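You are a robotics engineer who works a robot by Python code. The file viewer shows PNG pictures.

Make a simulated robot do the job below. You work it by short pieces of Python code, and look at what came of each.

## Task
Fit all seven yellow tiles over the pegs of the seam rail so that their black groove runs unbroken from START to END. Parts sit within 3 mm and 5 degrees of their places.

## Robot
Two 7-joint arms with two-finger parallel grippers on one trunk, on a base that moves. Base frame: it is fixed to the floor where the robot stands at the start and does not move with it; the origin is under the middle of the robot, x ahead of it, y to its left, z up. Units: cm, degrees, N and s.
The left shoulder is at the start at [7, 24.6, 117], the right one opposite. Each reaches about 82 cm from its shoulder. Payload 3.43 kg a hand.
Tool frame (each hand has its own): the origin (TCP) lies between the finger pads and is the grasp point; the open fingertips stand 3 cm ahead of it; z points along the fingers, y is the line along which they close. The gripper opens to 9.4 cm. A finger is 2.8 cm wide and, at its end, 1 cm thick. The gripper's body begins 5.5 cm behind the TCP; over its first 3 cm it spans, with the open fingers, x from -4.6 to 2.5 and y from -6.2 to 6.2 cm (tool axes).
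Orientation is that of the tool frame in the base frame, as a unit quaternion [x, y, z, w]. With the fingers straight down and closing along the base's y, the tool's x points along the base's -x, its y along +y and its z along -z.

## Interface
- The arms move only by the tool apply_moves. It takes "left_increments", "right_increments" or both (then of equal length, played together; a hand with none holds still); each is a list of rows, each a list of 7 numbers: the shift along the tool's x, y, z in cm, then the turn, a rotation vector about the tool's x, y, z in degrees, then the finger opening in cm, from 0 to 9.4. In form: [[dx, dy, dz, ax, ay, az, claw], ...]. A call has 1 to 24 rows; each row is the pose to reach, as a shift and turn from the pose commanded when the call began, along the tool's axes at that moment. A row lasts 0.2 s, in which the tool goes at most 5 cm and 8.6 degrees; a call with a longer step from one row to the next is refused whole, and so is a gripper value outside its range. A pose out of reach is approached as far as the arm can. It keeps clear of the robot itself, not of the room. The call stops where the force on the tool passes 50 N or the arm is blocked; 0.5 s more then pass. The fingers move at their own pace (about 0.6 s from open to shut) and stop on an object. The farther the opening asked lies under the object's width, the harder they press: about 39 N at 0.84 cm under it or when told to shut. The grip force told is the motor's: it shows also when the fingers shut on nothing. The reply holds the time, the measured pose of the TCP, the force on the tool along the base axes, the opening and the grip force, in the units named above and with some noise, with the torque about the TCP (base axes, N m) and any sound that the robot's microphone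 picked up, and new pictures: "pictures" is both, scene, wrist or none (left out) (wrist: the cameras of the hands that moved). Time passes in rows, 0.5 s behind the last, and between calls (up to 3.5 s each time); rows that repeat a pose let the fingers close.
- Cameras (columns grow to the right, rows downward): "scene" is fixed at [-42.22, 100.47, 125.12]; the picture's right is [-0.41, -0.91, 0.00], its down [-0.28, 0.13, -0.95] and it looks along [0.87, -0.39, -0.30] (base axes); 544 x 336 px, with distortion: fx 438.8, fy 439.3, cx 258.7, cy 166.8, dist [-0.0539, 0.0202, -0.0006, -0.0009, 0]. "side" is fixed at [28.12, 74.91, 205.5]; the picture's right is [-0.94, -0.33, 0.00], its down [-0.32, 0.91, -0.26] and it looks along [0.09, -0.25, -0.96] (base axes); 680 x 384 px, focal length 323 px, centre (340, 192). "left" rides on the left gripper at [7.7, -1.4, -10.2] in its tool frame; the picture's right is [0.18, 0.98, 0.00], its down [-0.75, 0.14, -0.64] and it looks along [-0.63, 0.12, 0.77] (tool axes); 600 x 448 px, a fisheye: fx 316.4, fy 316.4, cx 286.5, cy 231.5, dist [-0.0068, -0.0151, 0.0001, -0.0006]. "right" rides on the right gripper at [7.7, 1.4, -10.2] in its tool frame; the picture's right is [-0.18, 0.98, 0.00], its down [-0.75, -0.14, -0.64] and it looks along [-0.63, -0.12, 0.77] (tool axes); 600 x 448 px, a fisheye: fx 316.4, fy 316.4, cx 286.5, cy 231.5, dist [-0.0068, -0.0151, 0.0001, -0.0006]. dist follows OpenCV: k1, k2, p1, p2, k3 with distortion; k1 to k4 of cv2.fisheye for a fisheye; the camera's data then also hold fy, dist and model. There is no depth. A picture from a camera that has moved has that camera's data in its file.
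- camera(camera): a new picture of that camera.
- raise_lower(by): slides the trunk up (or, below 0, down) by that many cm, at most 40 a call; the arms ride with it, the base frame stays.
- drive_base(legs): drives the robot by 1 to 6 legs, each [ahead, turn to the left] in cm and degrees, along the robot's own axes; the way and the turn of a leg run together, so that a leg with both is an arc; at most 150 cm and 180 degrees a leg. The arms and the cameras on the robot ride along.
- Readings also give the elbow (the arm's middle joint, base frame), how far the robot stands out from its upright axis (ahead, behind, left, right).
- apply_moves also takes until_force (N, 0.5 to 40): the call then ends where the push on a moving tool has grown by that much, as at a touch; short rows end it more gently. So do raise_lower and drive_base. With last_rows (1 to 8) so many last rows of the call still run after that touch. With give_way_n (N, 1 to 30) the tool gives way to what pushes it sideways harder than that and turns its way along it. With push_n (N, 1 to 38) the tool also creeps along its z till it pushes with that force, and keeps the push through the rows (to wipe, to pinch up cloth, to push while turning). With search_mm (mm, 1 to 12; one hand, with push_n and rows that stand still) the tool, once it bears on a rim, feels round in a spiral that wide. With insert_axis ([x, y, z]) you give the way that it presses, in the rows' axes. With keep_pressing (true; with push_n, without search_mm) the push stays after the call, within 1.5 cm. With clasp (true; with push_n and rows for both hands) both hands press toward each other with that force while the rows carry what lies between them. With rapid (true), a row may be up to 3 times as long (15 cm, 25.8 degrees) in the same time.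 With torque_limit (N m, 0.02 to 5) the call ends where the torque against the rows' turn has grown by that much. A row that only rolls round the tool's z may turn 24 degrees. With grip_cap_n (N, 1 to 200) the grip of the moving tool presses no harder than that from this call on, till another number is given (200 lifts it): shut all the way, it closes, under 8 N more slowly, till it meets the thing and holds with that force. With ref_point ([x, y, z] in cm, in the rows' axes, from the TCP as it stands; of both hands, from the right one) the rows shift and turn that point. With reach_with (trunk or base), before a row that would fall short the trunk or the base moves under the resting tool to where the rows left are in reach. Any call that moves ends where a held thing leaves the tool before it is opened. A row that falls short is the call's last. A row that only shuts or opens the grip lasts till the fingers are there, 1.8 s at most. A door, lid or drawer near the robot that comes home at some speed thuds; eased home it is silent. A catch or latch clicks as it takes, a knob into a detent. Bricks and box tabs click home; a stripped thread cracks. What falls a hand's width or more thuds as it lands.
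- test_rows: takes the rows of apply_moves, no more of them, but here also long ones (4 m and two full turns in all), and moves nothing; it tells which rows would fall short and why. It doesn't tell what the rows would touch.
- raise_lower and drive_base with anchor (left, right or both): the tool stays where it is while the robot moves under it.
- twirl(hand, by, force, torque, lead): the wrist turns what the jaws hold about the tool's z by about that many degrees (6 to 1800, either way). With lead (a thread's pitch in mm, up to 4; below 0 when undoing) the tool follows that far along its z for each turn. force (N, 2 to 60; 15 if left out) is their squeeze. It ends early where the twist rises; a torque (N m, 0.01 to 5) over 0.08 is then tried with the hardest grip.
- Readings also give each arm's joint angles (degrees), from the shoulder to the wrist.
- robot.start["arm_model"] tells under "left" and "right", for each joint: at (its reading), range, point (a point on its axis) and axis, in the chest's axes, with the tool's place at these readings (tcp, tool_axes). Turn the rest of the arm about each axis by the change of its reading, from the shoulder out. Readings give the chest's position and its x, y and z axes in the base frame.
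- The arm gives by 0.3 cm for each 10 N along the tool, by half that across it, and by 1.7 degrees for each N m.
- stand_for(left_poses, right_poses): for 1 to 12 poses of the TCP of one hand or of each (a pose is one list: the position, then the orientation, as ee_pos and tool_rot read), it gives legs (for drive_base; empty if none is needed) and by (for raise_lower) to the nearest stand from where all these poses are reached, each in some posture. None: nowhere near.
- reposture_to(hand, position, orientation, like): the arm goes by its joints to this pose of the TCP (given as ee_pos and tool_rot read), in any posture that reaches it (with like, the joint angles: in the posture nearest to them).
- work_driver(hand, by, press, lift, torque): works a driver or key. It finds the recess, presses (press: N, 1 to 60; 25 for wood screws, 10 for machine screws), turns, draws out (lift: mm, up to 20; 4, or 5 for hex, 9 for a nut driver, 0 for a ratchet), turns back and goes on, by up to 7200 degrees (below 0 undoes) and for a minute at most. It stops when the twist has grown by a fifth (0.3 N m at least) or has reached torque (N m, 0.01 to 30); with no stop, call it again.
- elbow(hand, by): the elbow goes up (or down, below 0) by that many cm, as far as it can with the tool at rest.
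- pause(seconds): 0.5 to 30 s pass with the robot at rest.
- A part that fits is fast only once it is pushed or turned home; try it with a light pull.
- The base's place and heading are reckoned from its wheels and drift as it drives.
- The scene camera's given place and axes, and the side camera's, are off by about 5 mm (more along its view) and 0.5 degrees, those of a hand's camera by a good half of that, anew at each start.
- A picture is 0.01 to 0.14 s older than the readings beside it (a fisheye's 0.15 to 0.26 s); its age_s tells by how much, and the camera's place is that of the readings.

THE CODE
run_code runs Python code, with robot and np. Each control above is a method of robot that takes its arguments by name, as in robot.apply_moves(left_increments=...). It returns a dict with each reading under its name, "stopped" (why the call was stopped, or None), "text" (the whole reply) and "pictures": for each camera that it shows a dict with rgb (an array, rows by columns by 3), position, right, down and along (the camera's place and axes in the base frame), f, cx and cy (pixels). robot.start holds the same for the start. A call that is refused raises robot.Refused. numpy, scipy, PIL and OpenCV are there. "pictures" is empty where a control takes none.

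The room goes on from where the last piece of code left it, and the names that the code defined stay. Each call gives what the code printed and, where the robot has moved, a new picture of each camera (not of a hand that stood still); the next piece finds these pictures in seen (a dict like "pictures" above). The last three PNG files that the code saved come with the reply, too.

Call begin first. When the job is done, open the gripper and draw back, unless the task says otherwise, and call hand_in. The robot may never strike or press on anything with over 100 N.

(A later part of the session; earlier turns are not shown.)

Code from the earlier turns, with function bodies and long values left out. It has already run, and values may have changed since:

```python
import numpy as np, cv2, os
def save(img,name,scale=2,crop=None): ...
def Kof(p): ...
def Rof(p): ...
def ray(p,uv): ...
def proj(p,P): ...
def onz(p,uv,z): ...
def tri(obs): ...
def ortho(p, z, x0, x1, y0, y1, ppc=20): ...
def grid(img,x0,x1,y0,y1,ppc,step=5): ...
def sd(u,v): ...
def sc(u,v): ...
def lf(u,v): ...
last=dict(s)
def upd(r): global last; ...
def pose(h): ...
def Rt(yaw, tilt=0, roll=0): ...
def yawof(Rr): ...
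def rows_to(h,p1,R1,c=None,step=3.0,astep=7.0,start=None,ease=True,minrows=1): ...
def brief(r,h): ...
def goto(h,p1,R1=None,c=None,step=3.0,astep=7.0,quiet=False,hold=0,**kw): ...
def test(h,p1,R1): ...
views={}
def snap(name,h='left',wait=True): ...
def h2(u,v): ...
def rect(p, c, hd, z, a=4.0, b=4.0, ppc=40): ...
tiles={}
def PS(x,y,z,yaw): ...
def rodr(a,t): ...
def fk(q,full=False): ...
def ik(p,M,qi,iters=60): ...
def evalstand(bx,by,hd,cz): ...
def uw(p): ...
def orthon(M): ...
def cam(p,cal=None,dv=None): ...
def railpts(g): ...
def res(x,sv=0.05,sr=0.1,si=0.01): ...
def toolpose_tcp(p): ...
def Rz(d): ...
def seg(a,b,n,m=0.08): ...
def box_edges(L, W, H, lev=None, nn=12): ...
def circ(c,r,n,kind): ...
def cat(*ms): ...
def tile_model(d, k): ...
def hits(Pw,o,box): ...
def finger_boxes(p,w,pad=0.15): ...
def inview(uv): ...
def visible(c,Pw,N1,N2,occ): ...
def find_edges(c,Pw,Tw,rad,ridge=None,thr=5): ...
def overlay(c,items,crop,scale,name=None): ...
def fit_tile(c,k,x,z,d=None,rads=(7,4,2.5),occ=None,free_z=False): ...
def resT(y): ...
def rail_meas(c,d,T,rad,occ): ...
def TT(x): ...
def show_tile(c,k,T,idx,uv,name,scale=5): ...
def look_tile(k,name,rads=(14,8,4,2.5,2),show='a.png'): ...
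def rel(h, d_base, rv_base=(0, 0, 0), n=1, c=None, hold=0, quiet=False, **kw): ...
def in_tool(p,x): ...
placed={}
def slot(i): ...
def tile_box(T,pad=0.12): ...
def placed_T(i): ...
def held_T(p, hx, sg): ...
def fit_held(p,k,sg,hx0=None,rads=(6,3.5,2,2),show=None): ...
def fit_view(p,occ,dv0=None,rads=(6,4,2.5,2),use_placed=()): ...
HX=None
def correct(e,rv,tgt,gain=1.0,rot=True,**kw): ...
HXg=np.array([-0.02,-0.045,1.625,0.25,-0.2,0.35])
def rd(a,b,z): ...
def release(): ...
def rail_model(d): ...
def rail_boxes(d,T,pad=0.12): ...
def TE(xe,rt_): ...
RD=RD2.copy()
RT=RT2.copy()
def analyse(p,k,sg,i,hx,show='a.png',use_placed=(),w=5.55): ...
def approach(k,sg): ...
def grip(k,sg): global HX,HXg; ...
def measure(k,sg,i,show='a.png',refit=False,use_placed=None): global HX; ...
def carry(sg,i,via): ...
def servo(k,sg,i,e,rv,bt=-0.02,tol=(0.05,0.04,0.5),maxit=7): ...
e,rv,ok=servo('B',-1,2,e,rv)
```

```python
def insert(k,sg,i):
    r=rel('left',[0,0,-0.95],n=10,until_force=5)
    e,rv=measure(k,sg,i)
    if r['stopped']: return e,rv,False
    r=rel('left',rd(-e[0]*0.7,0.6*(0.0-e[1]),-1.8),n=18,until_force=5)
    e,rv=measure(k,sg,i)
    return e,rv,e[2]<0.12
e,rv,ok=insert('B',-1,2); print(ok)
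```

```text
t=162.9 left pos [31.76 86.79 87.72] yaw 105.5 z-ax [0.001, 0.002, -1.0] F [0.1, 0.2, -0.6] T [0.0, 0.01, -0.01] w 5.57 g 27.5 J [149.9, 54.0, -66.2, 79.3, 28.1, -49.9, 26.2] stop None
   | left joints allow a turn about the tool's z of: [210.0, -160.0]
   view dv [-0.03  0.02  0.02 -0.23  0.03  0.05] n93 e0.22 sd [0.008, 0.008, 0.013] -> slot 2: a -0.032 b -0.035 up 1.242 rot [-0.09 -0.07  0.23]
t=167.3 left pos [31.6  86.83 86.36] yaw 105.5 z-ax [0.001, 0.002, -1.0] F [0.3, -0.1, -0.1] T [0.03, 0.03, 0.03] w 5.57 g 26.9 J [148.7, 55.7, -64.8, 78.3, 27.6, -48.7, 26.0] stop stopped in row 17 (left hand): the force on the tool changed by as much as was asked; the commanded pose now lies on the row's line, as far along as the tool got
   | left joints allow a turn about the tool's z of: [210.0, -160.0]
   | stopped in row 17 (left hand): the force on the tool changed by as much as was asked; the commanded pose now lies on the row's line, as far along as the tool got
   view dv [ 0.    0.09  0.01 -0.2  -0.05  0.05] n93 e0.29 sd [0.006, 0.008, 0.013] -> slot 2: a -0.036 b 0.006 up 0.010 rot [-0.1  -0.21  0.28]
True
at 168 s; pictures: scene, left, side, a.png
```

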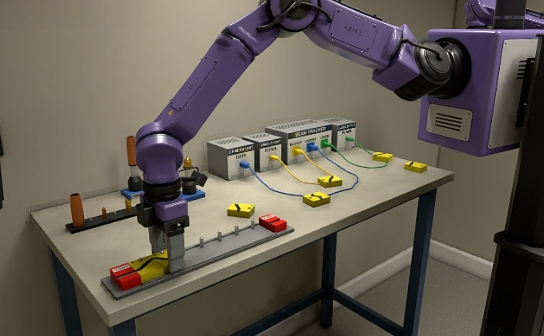

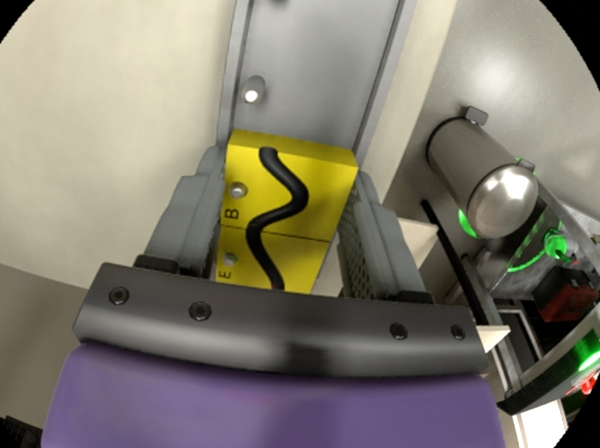

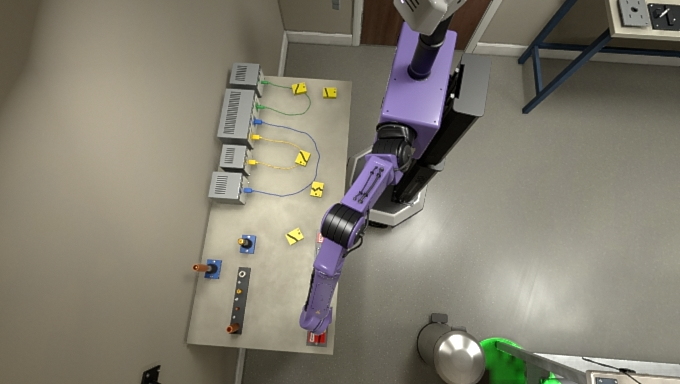

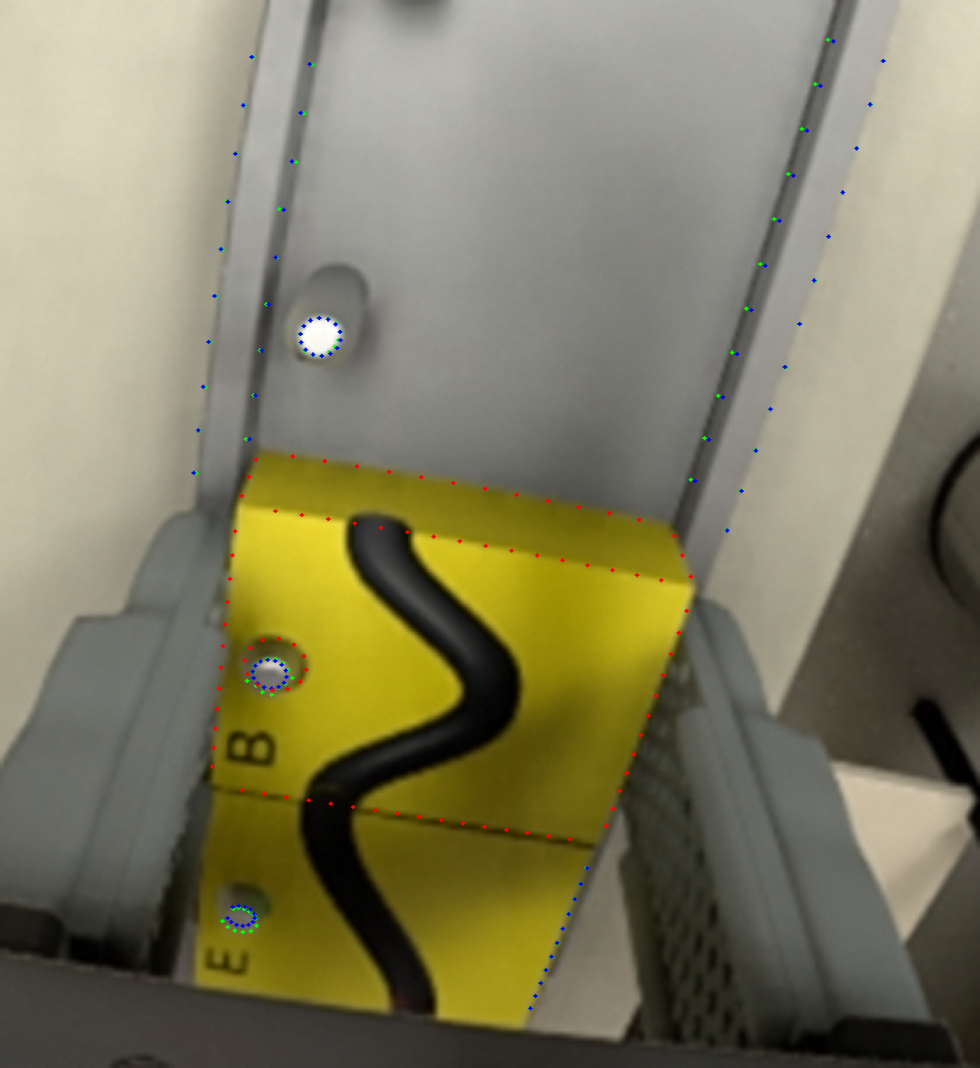

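```python
def finish(k,sg,i,e,rv,bt=0.06):
    r=rel('left',rd(-e[0]*0.7,np.clip(bt-e[1],0,0.2),0.01),[0,0,-0.6*rv[2]],n=3,until_force=4)
    e,rv=measure(k,sg,i,show=None)
    placed[i]=(k,[e[0],(4-i)*RD[0]+e[1],rv[2]])
    release()
    p=snap('after'+k); save(p['rgb'],'c.png',3,(130,0,470,310))
finish('B',-1,2,e,rv); print(placed)
goto('left',[36,80,97],Rt(80),quiet=True)
goto('left',[50,56,98],Rt(30),quiet=True)
t=tiles['G']; print(t)
goto('left',[t[0],t[1],94],Rt(t[2]-90),c=7.6)
x=look_tile('G','G3')
```

```text
t=168.7 left pos [31.59 86.85 86.37] yaw 105.0 z-ax [0.0, -0.003, -1.0] F [1.4, 0.7, 2.8] T [0.12, -0.09, 0.06] w 5.57 g 26.5 J [148.7, 55.9, -64.9, 78.0, 27.5, -49.1, 25.8] stop None
   | left joints allow a turn about the tool's z of: [210.0, -160.0]
   view dv [ 0.05  0.05 -0.01 -0.17 -0.03  0.15] n101 e0.28 sd [0.006, 0.008, 0.013] -> slot 2: a -0.036 b 0.008 up 0.031 rot [-0.17 -0.35 -0.18]
t=172.7 left pos [31.69 86.88 89.88] yaw 105.0 z-ax [0.002, -0.001, -1.0] F [-0.3, 0.0, 0.2] T [0.01, -0.02, -0.01] w 7.64 g 0.0 J [151.8, 51.4, -68.3, 80.1, 29.2, -52.3, 26.2] stop None
   | left joints allow a turn about the tool's z of: [210.0, -160.0]
{1: ('E', [-0.01, 13.25, -0.1]), 2: ('B', [np.float64(-0.036286068180522116), np.float64(8.812922849637934), np.float64(-0.17582197196808505)])}
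[np.float64(57.98982196701074), np.float64(34.45765177282251), np.float64(88.36517311593873)]
t=179.6 left pos [57.98 34.25 94.06] yaw -1.6 z-ax [-0.004, -0.002, -1.0] F [0.2, -0.1, -0.2] T [-0.02, 0.0, 0.03] w 7.64 g 0.0 J [155.4, -10.7, 5.5, 128.4, 24.7, -31.3, -4.2] stop None
   | left joints allow a turn about the tool's z of: [250.0, -30.0]
tile G [57.94 34.26 87.93 83.96] 78 0.13
at 180 s; pictures: scene, left, side, c.png, a.png
```

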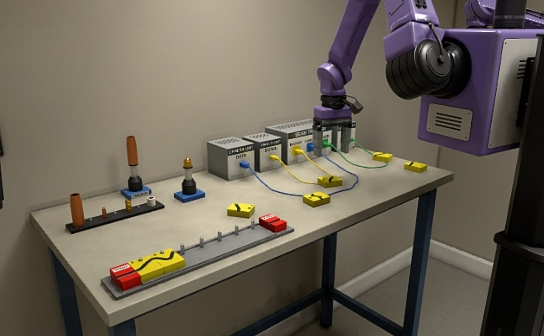

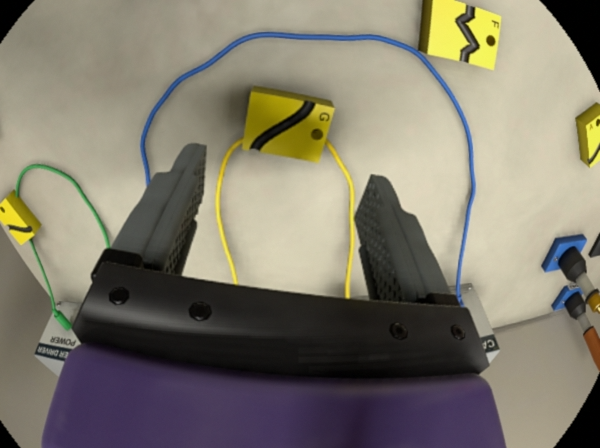

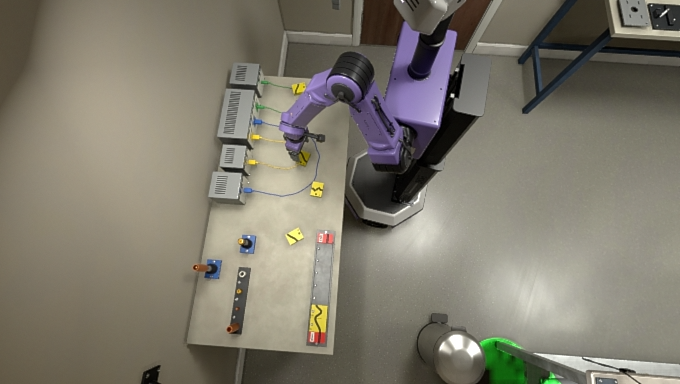

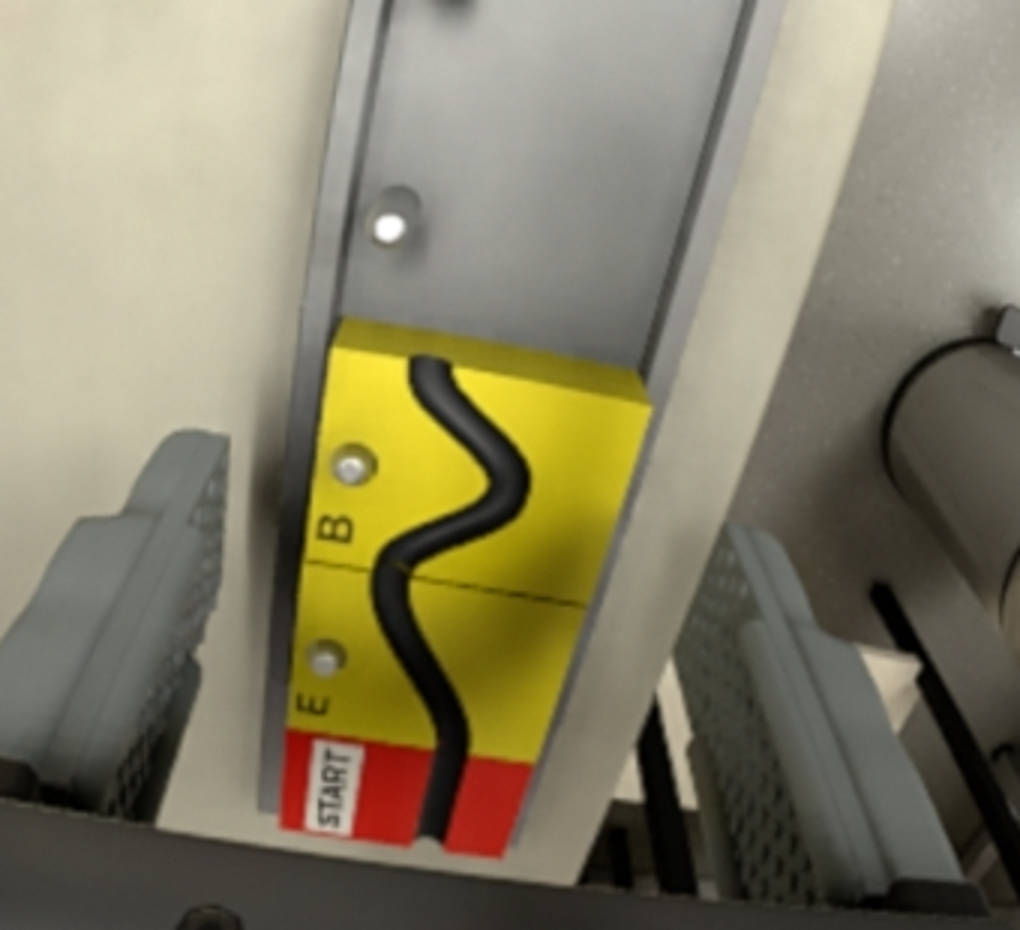

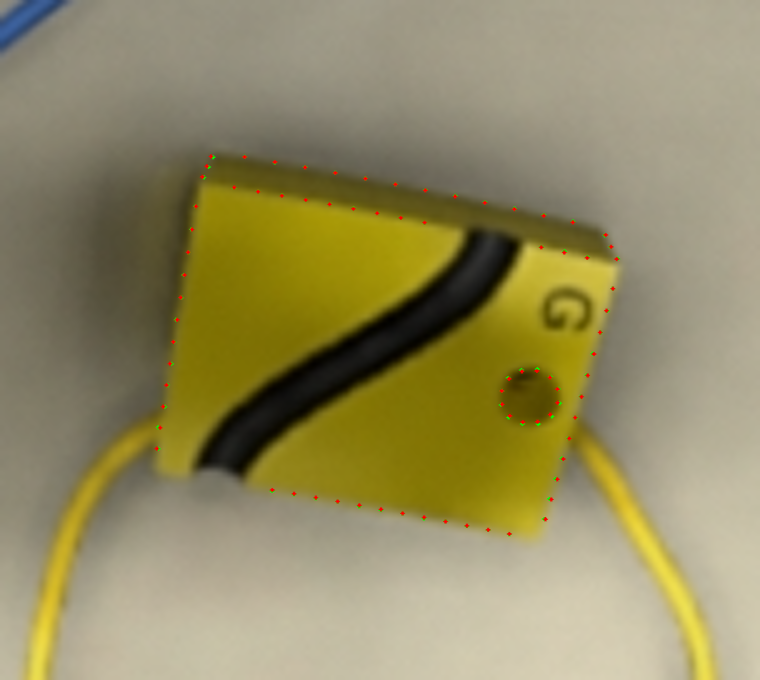

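```python
if approach('G',1): grip('G',1)
```

```text
t=183.3 left pos [58.08 34.31 87.78] yaw -2.2 z-ax [0.008, -0.0, -1.0] F [0.2, 1.0, -0.7] T [0.01, -0.02, -0.02] w 7.64 g 0.0 J [142.7, -10.2, 5.0, 125.6, 22.1, -19.1, -8.8] stop None
   | left joints allow a turn about the tool's z of: [250.0, -30.0]
tile G [57.91 34.2  87.93 84.06] 78 0.13
   in tool [ 0.23 -0.08  3.74] -0.05
tile G [57.93 34.14 87.9  83.96] 78 0.18
   in tool [-0.03 -0.15  2.18] 0.02
tile G [57.91 34.12 87.86 83.98] 78 0.19
   in tool [-0.03  0.04  1.69] -0.05
t=189.6 left pos [57.93 34.19 85.54] yaw -2.2 z-ax [0.004, 0.002, -1.0] F [0.7, 0.5, 1.0] T [0.03, 0.0, -0.02] w 5.53 g 26.7 J [138.6, -10.1, 5.1, 124.6, 21.4, -15.5, -9.8] stop None
   | left joints allow a turn about the tool's z of: [250.0, -50.0]
t=191.3 left pos [58.06 34.12 87.6 ] yaw -2.1 z-ax [0.006, 0.002, -1.0] F [0.1, 0.5, -0.3] T [0.02, -0.01, -0.03] w 5.53 g 26.7 J [142.6, -10.2, 5.2, 125.7, 21.9, -18.9, -8.5] stop None
   | left joints allow a turn about the tool's z of: [250.0, -30.0]
held [-0.03 -0.05  1.68  0.17  0.5   0.09] 77 0.21
at 192 s; pictures: scene, left, side, a.png, b.png
```

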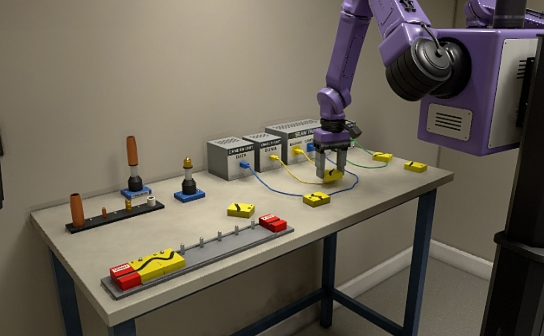

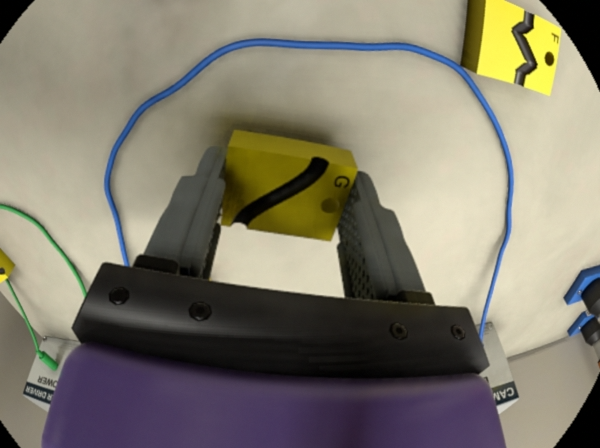

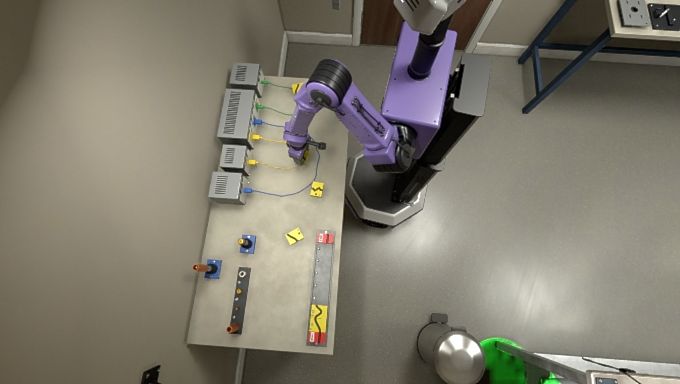

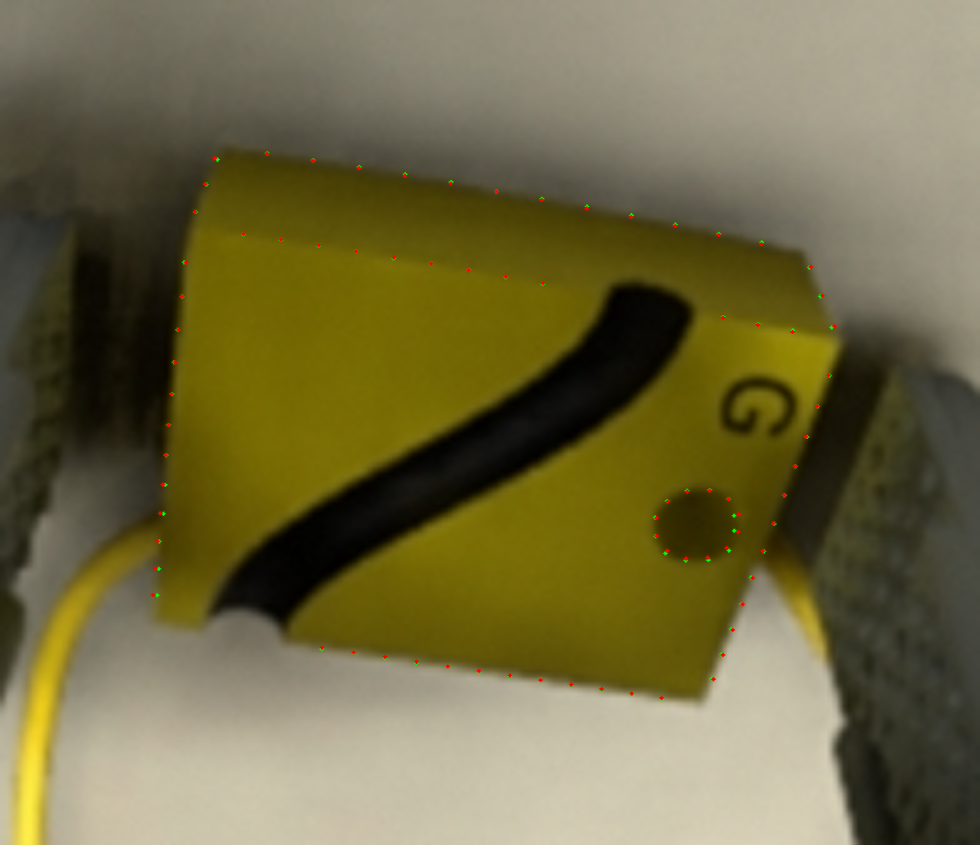

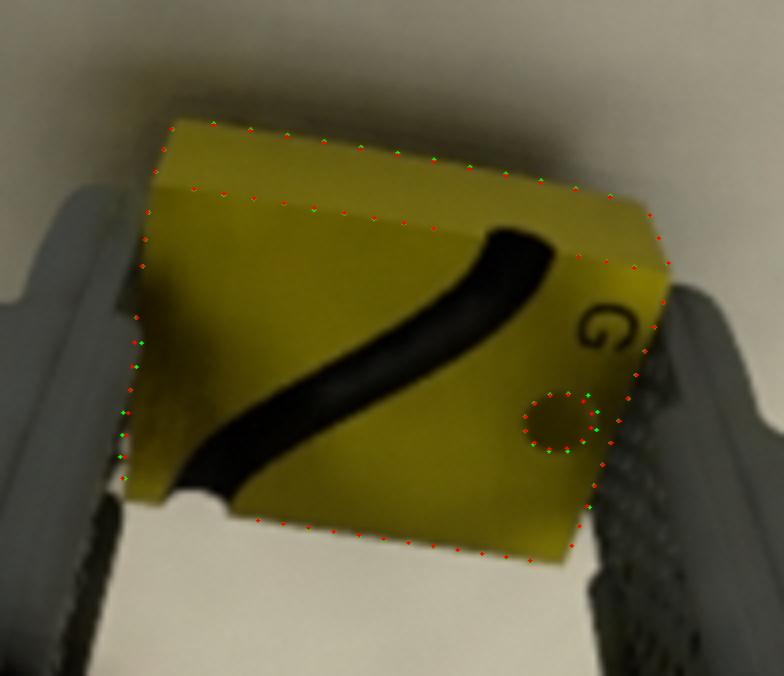

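```python
carry(1,3,[([52,55,97],-5),([40,76,96],-45)])
e,rv=measure('G',1,3,refit=True,show='b.png')
e,rv,ok=servo('G',1,3,e,rv,bt=-0.03); print(ok)
```

```text
t=199.5 left pos [32.6  82.58 92.07] yaw -75.2 z-ax [-0.003, -0.0, -1.0] F [-0.4, 0.3, -0.9] T [-0.05, 0.01, -0.02] w 5.53 g 26.7 J [161.6, 44.1, -70.2, 93.0, 18.6, -47.1, -148.6] stop None
   | left joints allow a turn about the tool's z of: [30.0, -340.0]
   held [-0.05 -0.04  1.7   0.15  0.18  0.15] 77 0.18
   view dv [0.   0.06 0.11 0.13 0.11 0.1 ] n170 e0.14 sd [0.014, 0.01, 0.012] -> slot 3: a -0.275 b -0.011 up 5.493 rot [ 0.28  0.53 -0.27]
   view dv [-0.   -0.03  0.07  0.04  0.05  0.  ] n142 e0.15 sd [0.009, 0.006, 0.01] -> slot 3: a 0.061 b -0.135 up 2.855 rot [ 0.33 -0.3  -0.24]
   view dv [ 0.05 -0.    0.01  0.09  0.03  0.07] n131 e0.20 sd [0.009, 0.007, 0.011] -> slot 3: a 0.065 b -0.093 up 2.258 rot [ 0.26 -0.19 -0.23]
   view dv [ 0.04  0.   -0.06  0.07  0.07  0.08] n129 e0.19 sd [0.009, 0.007, 0.012] -> slot 3: a 0.040 b -0.042 up 2.328 rot [ 0.27 -0.14 -0.23]
True
at 205 s; pictures: scene, left, side, b.png, a.png
```

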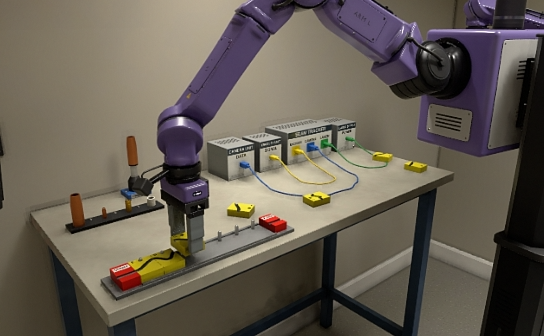

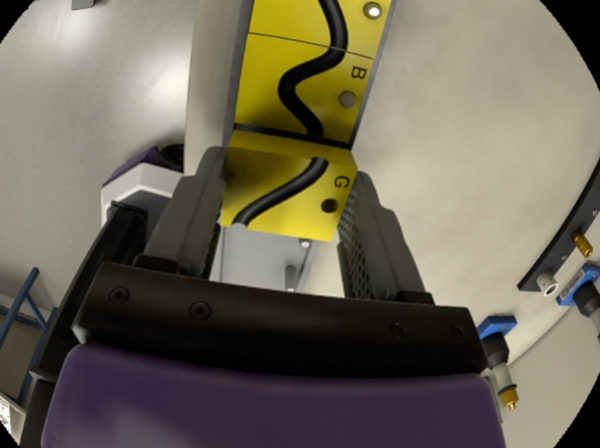

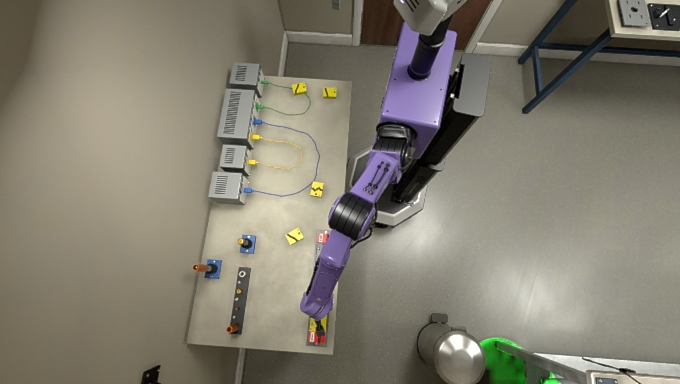

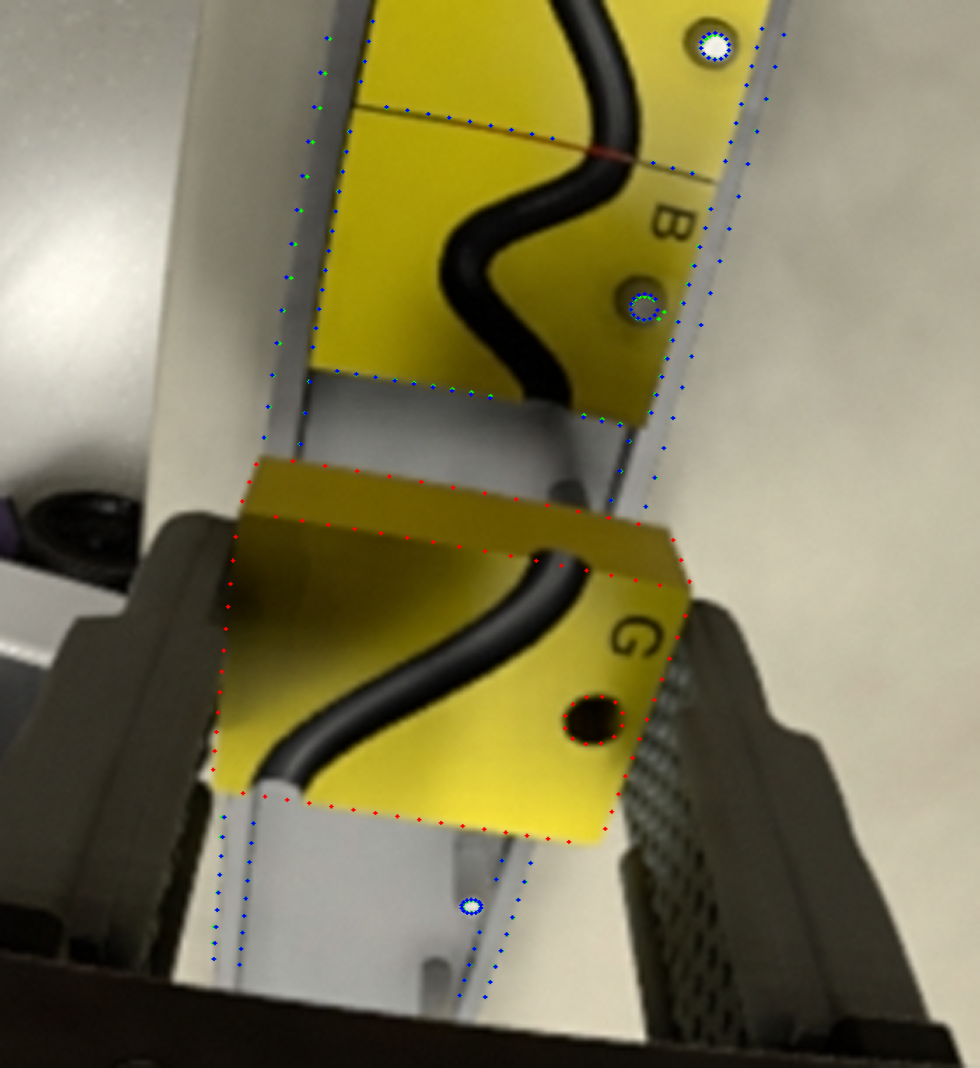

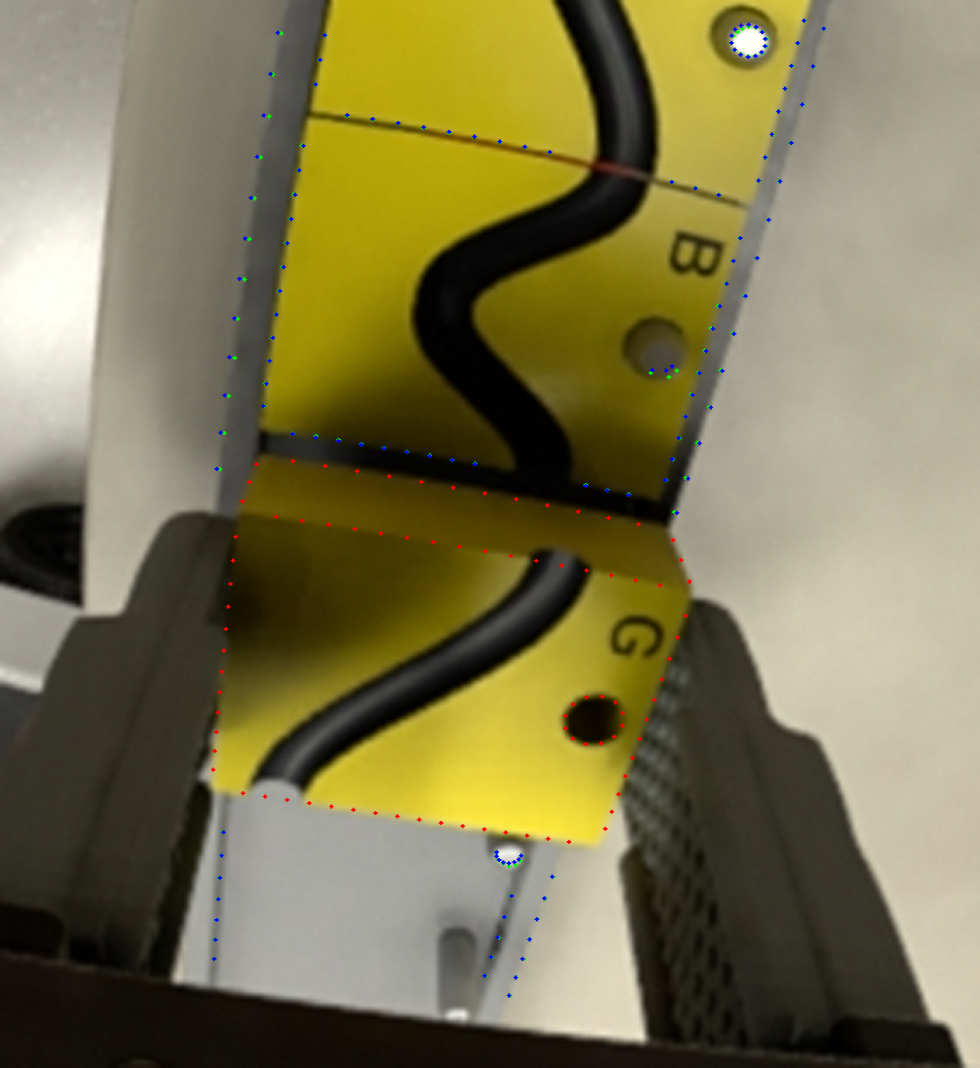

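```python
e,rv,ok=insert('G',1,3); print(ok)
```

```text
t=207.2 left pos [32.73 82.68 87.83] yaw -75.0 z-ax [0.005, 0.004, -1.0] F [-0.3, 0.6, -0.9] T [0.04, 0.01, 0.03] w 5.53 g 26.8 J [159.5, 49.8, -67.6, 91.1, 16.6, -42.0, -149.7] stop None
   | left joints allow a turn about the tool's z of: [30.0, -350.0]
   view dv [-0.01  0.01  0.06 -0.09 -0.03 -0.02] n123 e0.23 sd [0.008, 0.006, 0.012] -> slot 3: a -0.013 b 0.073 up 1.439 rot [ 0.11 -0.29 -0.29]
t=211.4 left pos [32.8  82.63 86.41] yaw -74.7 z-ax [0.006, 0.001, -1.0] F [0.4, 2.6, 0.6] T [-0.01, 0.02, 0.03] w 5.53 g 26.4 J [158.3, 51.8, -66.5, 90.2, 15.8, -40.6, -149.4] stop stopped in row 16 (left hand): the force on the tool changed by as much as was asked; the commanded pose now lies on the row's line, as far along as the tool got
   | left joints allow a turn about the tool's z of: [30.0, -350.0]
   | stopped in row 16 (left hand): the force on the tool changed by as much as was asked; the commanded pose now lies on the row's line, as far along as the tool got
   view dv [0.16 0.04 0.02 0.03 0.09 0.08] n139 e0.19 sd [0.005, 0.004, 0.008] -> slot 3: a -0.040 b -0.031 up -0.004 rot [ 0.29 -0.03  0.13]
True
at 212 s; pictures: scene, left, side, a.png
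```

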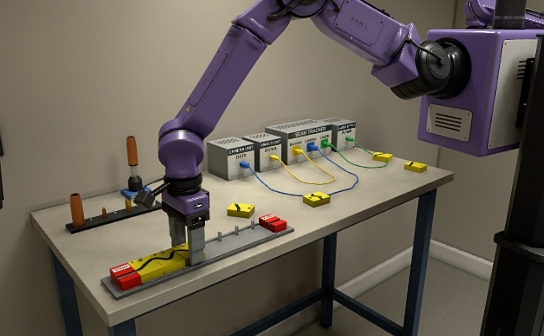

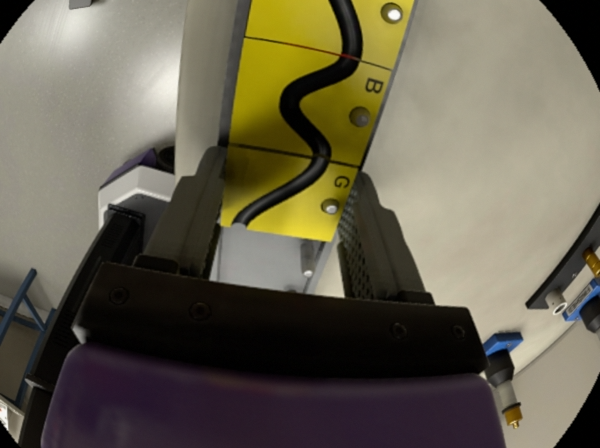

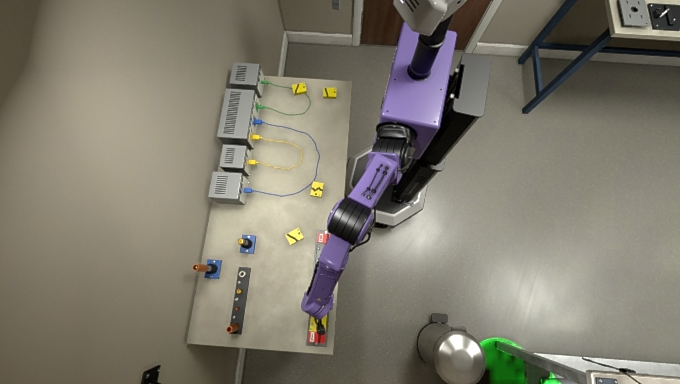

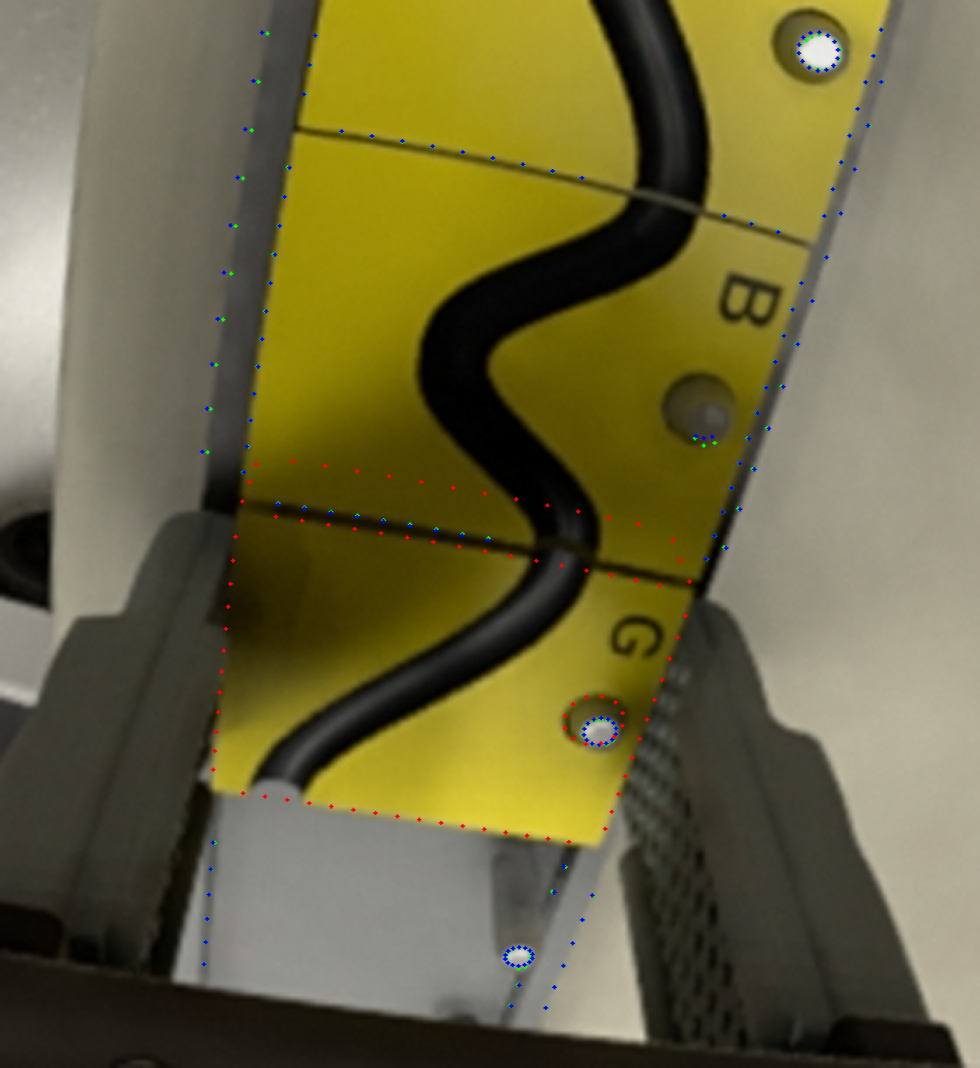

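```python
finish('G',1,3,e,rv,bt=0.1); print(placed)
goto('left',[36,79,96],Rt(-70),quiet=True)
t=tiles['A']; print(t)
goto('left',[t[0],t[1],94],Rt(t[2]+90),c=7.6)
x=look_tile('A','A3')
```

```text
t=212.7 left pos [32.8  82.63 86.44] yaw -74.7 z-ax [0.004, -0.001, -1.0] F [0.0, 1.1, -0.4] T [0.02, 0.03, 0.06] w 5.53 g 26.9 J [158.3, 51.8, -66.5, 90.1, 15.8, -40.7, -149.3] stop None
   | left joints allow a turn about the tool's z of: [30.0, -350.0]
   view dv [-0.02  0.05 -0.15  0.05  0.1   0.1 ] n127 e0.20 sd [0.005, 0.004, 0.009] -> slot 3: a -0.039 b -0.031 up 0.056 rot [ 0.2  -0.02  0.07]
t=216.8 left pos [32.85 82.69 89.83] yaw -74.8 z-ax [0.004, -0.001, -1.0] F [-0.1, -0.8, -0.1] T [-0.01, 0.02, -0.03] w 7.63 g 0.1 J [161.0, 47.2, -68.9, 91.9, 16.9, -44.5, -148.3] stop None
   | left joints allow a turn about the tool's z of: [30.0, -340.0]
{1: ('E', [-0.01, 13.25, -0.1]), 2: ('B', [np.float64(-0.036286068180522116), np.float64(8.812922849637934), np.float64(-0.17582197196808505)]), 3: ('G', [np.float64(-0.03900569562171575), np.float64(4.371801889530908), np.float64(0.07426998818003937)])}
[np.float64(49.76100631890192), np.float64(64.86535700723068), np.float64(-130.9797990318176)]
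t=220.6 left pos [49.81 64.96 94.3 ] yaw -40.9 z-ax [-0.002, 0.001, -1.0] F [0.3, 0.0, -1.2] T [-0.01, 0.01, -0.01] w 7.63 g 0.0 J [146.4, 10.4, -44.6, 117.5, 39.8, -40.5, -103.5] stop None
   | left joints allow a turn about the tool's z of: [120.0, -290.0]
tile A [  49.52   64.77 -131.48   83.96] 78 0.16
at 221 s; pictures: scene, left, side, c.png, a.png
```

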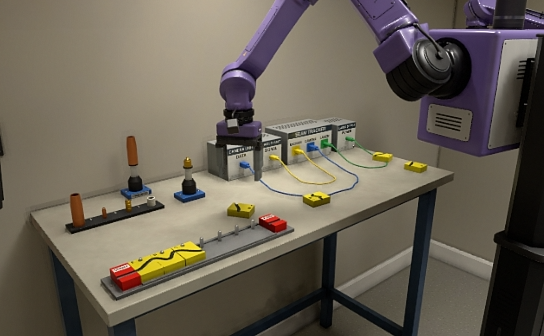

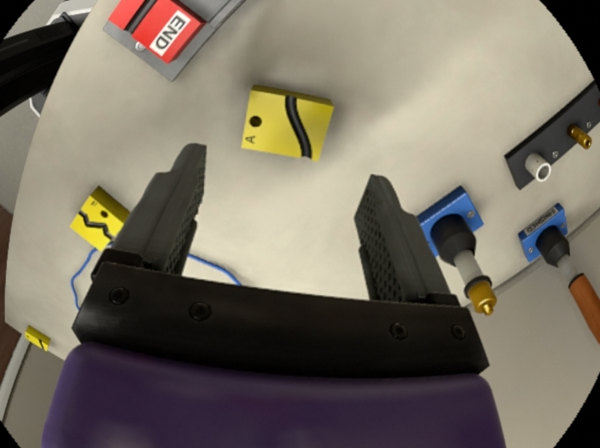

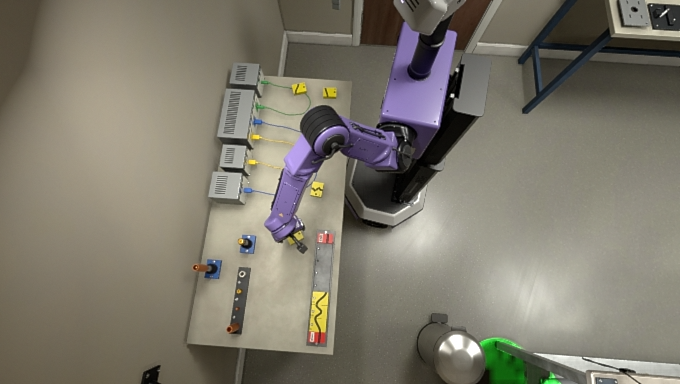

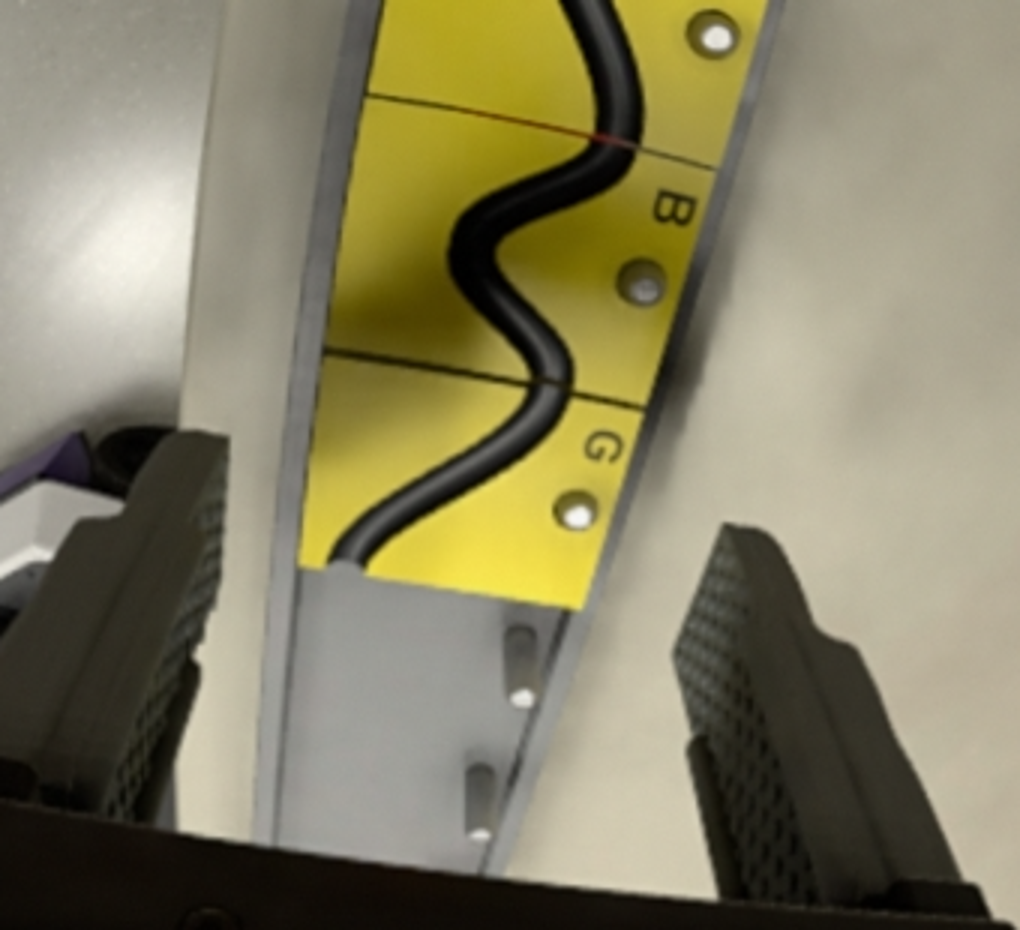

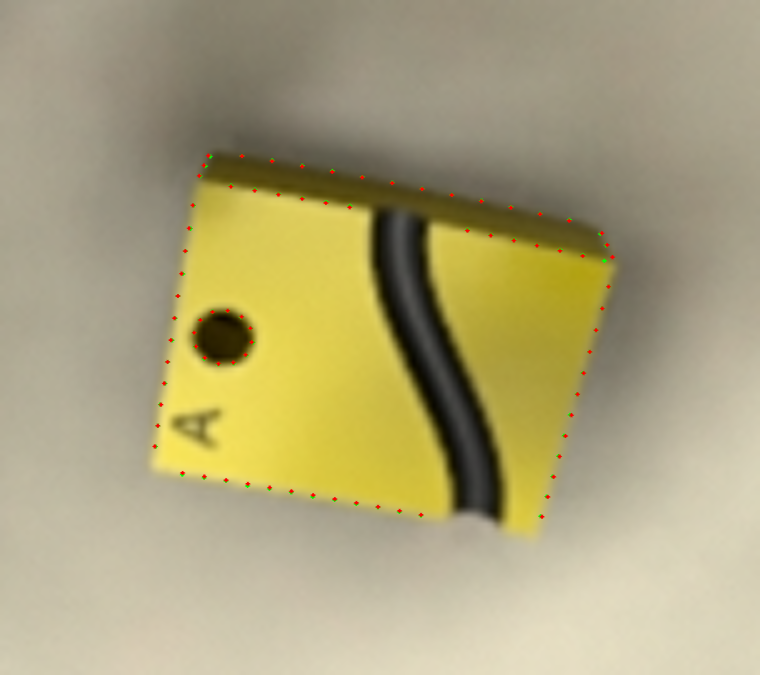

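```python
if approach('A',-1):
    grip('A',-1)
    if 5.3<last['left_width']<5.8:
        carry(-1,4,[([45,71,96],30),([37,77,95],95)])
        e,rv=measure('A',-1,4,refit=True,show='b.png')
        e,rv,ok=servo('A',-1,4,e,rv,bt=-0.04); print(ok)
```

```text
t=224.2 left pos [49.49 64.75 87.57] yaw -41.6 z-ax [0.0, 0.006, -1.0] F [-0.1, 0.5, 0.0] T [0.0, 0.03, 0.0] w 7.63 g 0.1 J [139.0, 18.6, -39.3, 115.4, 39.5, -29.1, -109.8] stop None
   | left joints allow a turn about the tool's z of: [130.0, -300.0]
tile A [  49.7    64.88 -131.61   83.88] 78 0.21
   in tool [0.01 0.17 3.68] -0.1
tile A [  49.65   64.82 -131.57   83.99] 78 0.19
   in tool [0.09 0.05 2.18] -0.11
tile A [  49.55   64.86 -131.51   84.05] 78 0.24
   in tool [ 0.09 -0.07  1.6 ] -0.1
t=230.4 left pos [49.63 64.96 85.56] yaw -41.6 z-ax [0.0, 0.006, -1.0] F [-0.9, 0.5, 0.7] T [0.0, -0.03, -0.03] w 5.58 g 27.2 J [135.7, 21.0, -37.3, 113.4, 40.1, -26.7, -111.4] stop None
   | left joints allow a turn about the tool's z of: [140.0, -300.0]
t=232.1 left pos [49.6  64.9  87.46] yaw -41.6 z-ax [0.0, 0.006, -1.0] F [0.2, 0.1, 0.6] T [-0.03, -0.03, -0.01] w 5.58 g 26.6 J [138.5, 18.8, -39.2, 114.8, 39.6, -29.3, -109.8] stop None
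   | left joints allow a turn about the tool's z of: [130.0, -300.0]
held [ 0.1  -0.06  1.56  0.39 -0.32  0.26] 76 0.24
t=240.3 left pos [33.99 78.57 92.06] yaw 105.0 z-ax [-0.006, 0.002, -1.0] F [0.2, 0.5, -0.1] T [-0.01, -0.06, -0.01] w 5.58 g 26.7 J [129.7, 27.8, -70.2, 103.3, 70.6, -56.9, 3.8] stop None
   | left joints allow a turn about the tool's z of: [210.0, -170.0]
   held [ 0.15 -0.03  1.47 -0.15  0.1  -0.17] 78 0.18
   view dv [-0.02 -0.02  0.02  0.09  0.1   0.04] n123 e0.21 sd [0.015, 0.013, 0.015] -> slot 4: a -0.071 b 0.178 up 5.821 rot [0.17 0.43 0.06]
   view dv [ 0.01 -0.04  0.03 -0.16 -0.05  0.01] n108 e0.17 sd [0.011, 0.014, 0.012] -> slot 4: a -0.079 b -0.354 up 2.780 rot [-0.5   0.03  0.09]
   view dv [ 0.06  0.04  0.01 -0.1   0.05 -0.04] n108 e0.19 sd [0.009, 0.009, 0.012] -> slot 4: a -0.055 b -0.032 up 2.344 rot [-0.24  0.1   0.04]
   view dv [-0.02 -0.01  0.16 -0.1   0.01  0.05] n112 e0.17 sd [0.008, 0.009, 0.011] -> slot 4: a -0.051 b -0.119 up 2.303 rot [-0.35  0.04  0.05]
   view dv [ 0.04  0.09  0.04 -0.09  0.05 -0.05] n112 e0.18 sd [0.008, 0.009, 0.012] -> slot 4: a 0.035 b -0.039 up 2.254 rot [-0.3   0.06  0.03]
True
at 247 s; pictures: scene, left, side, b.png, a.png
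```

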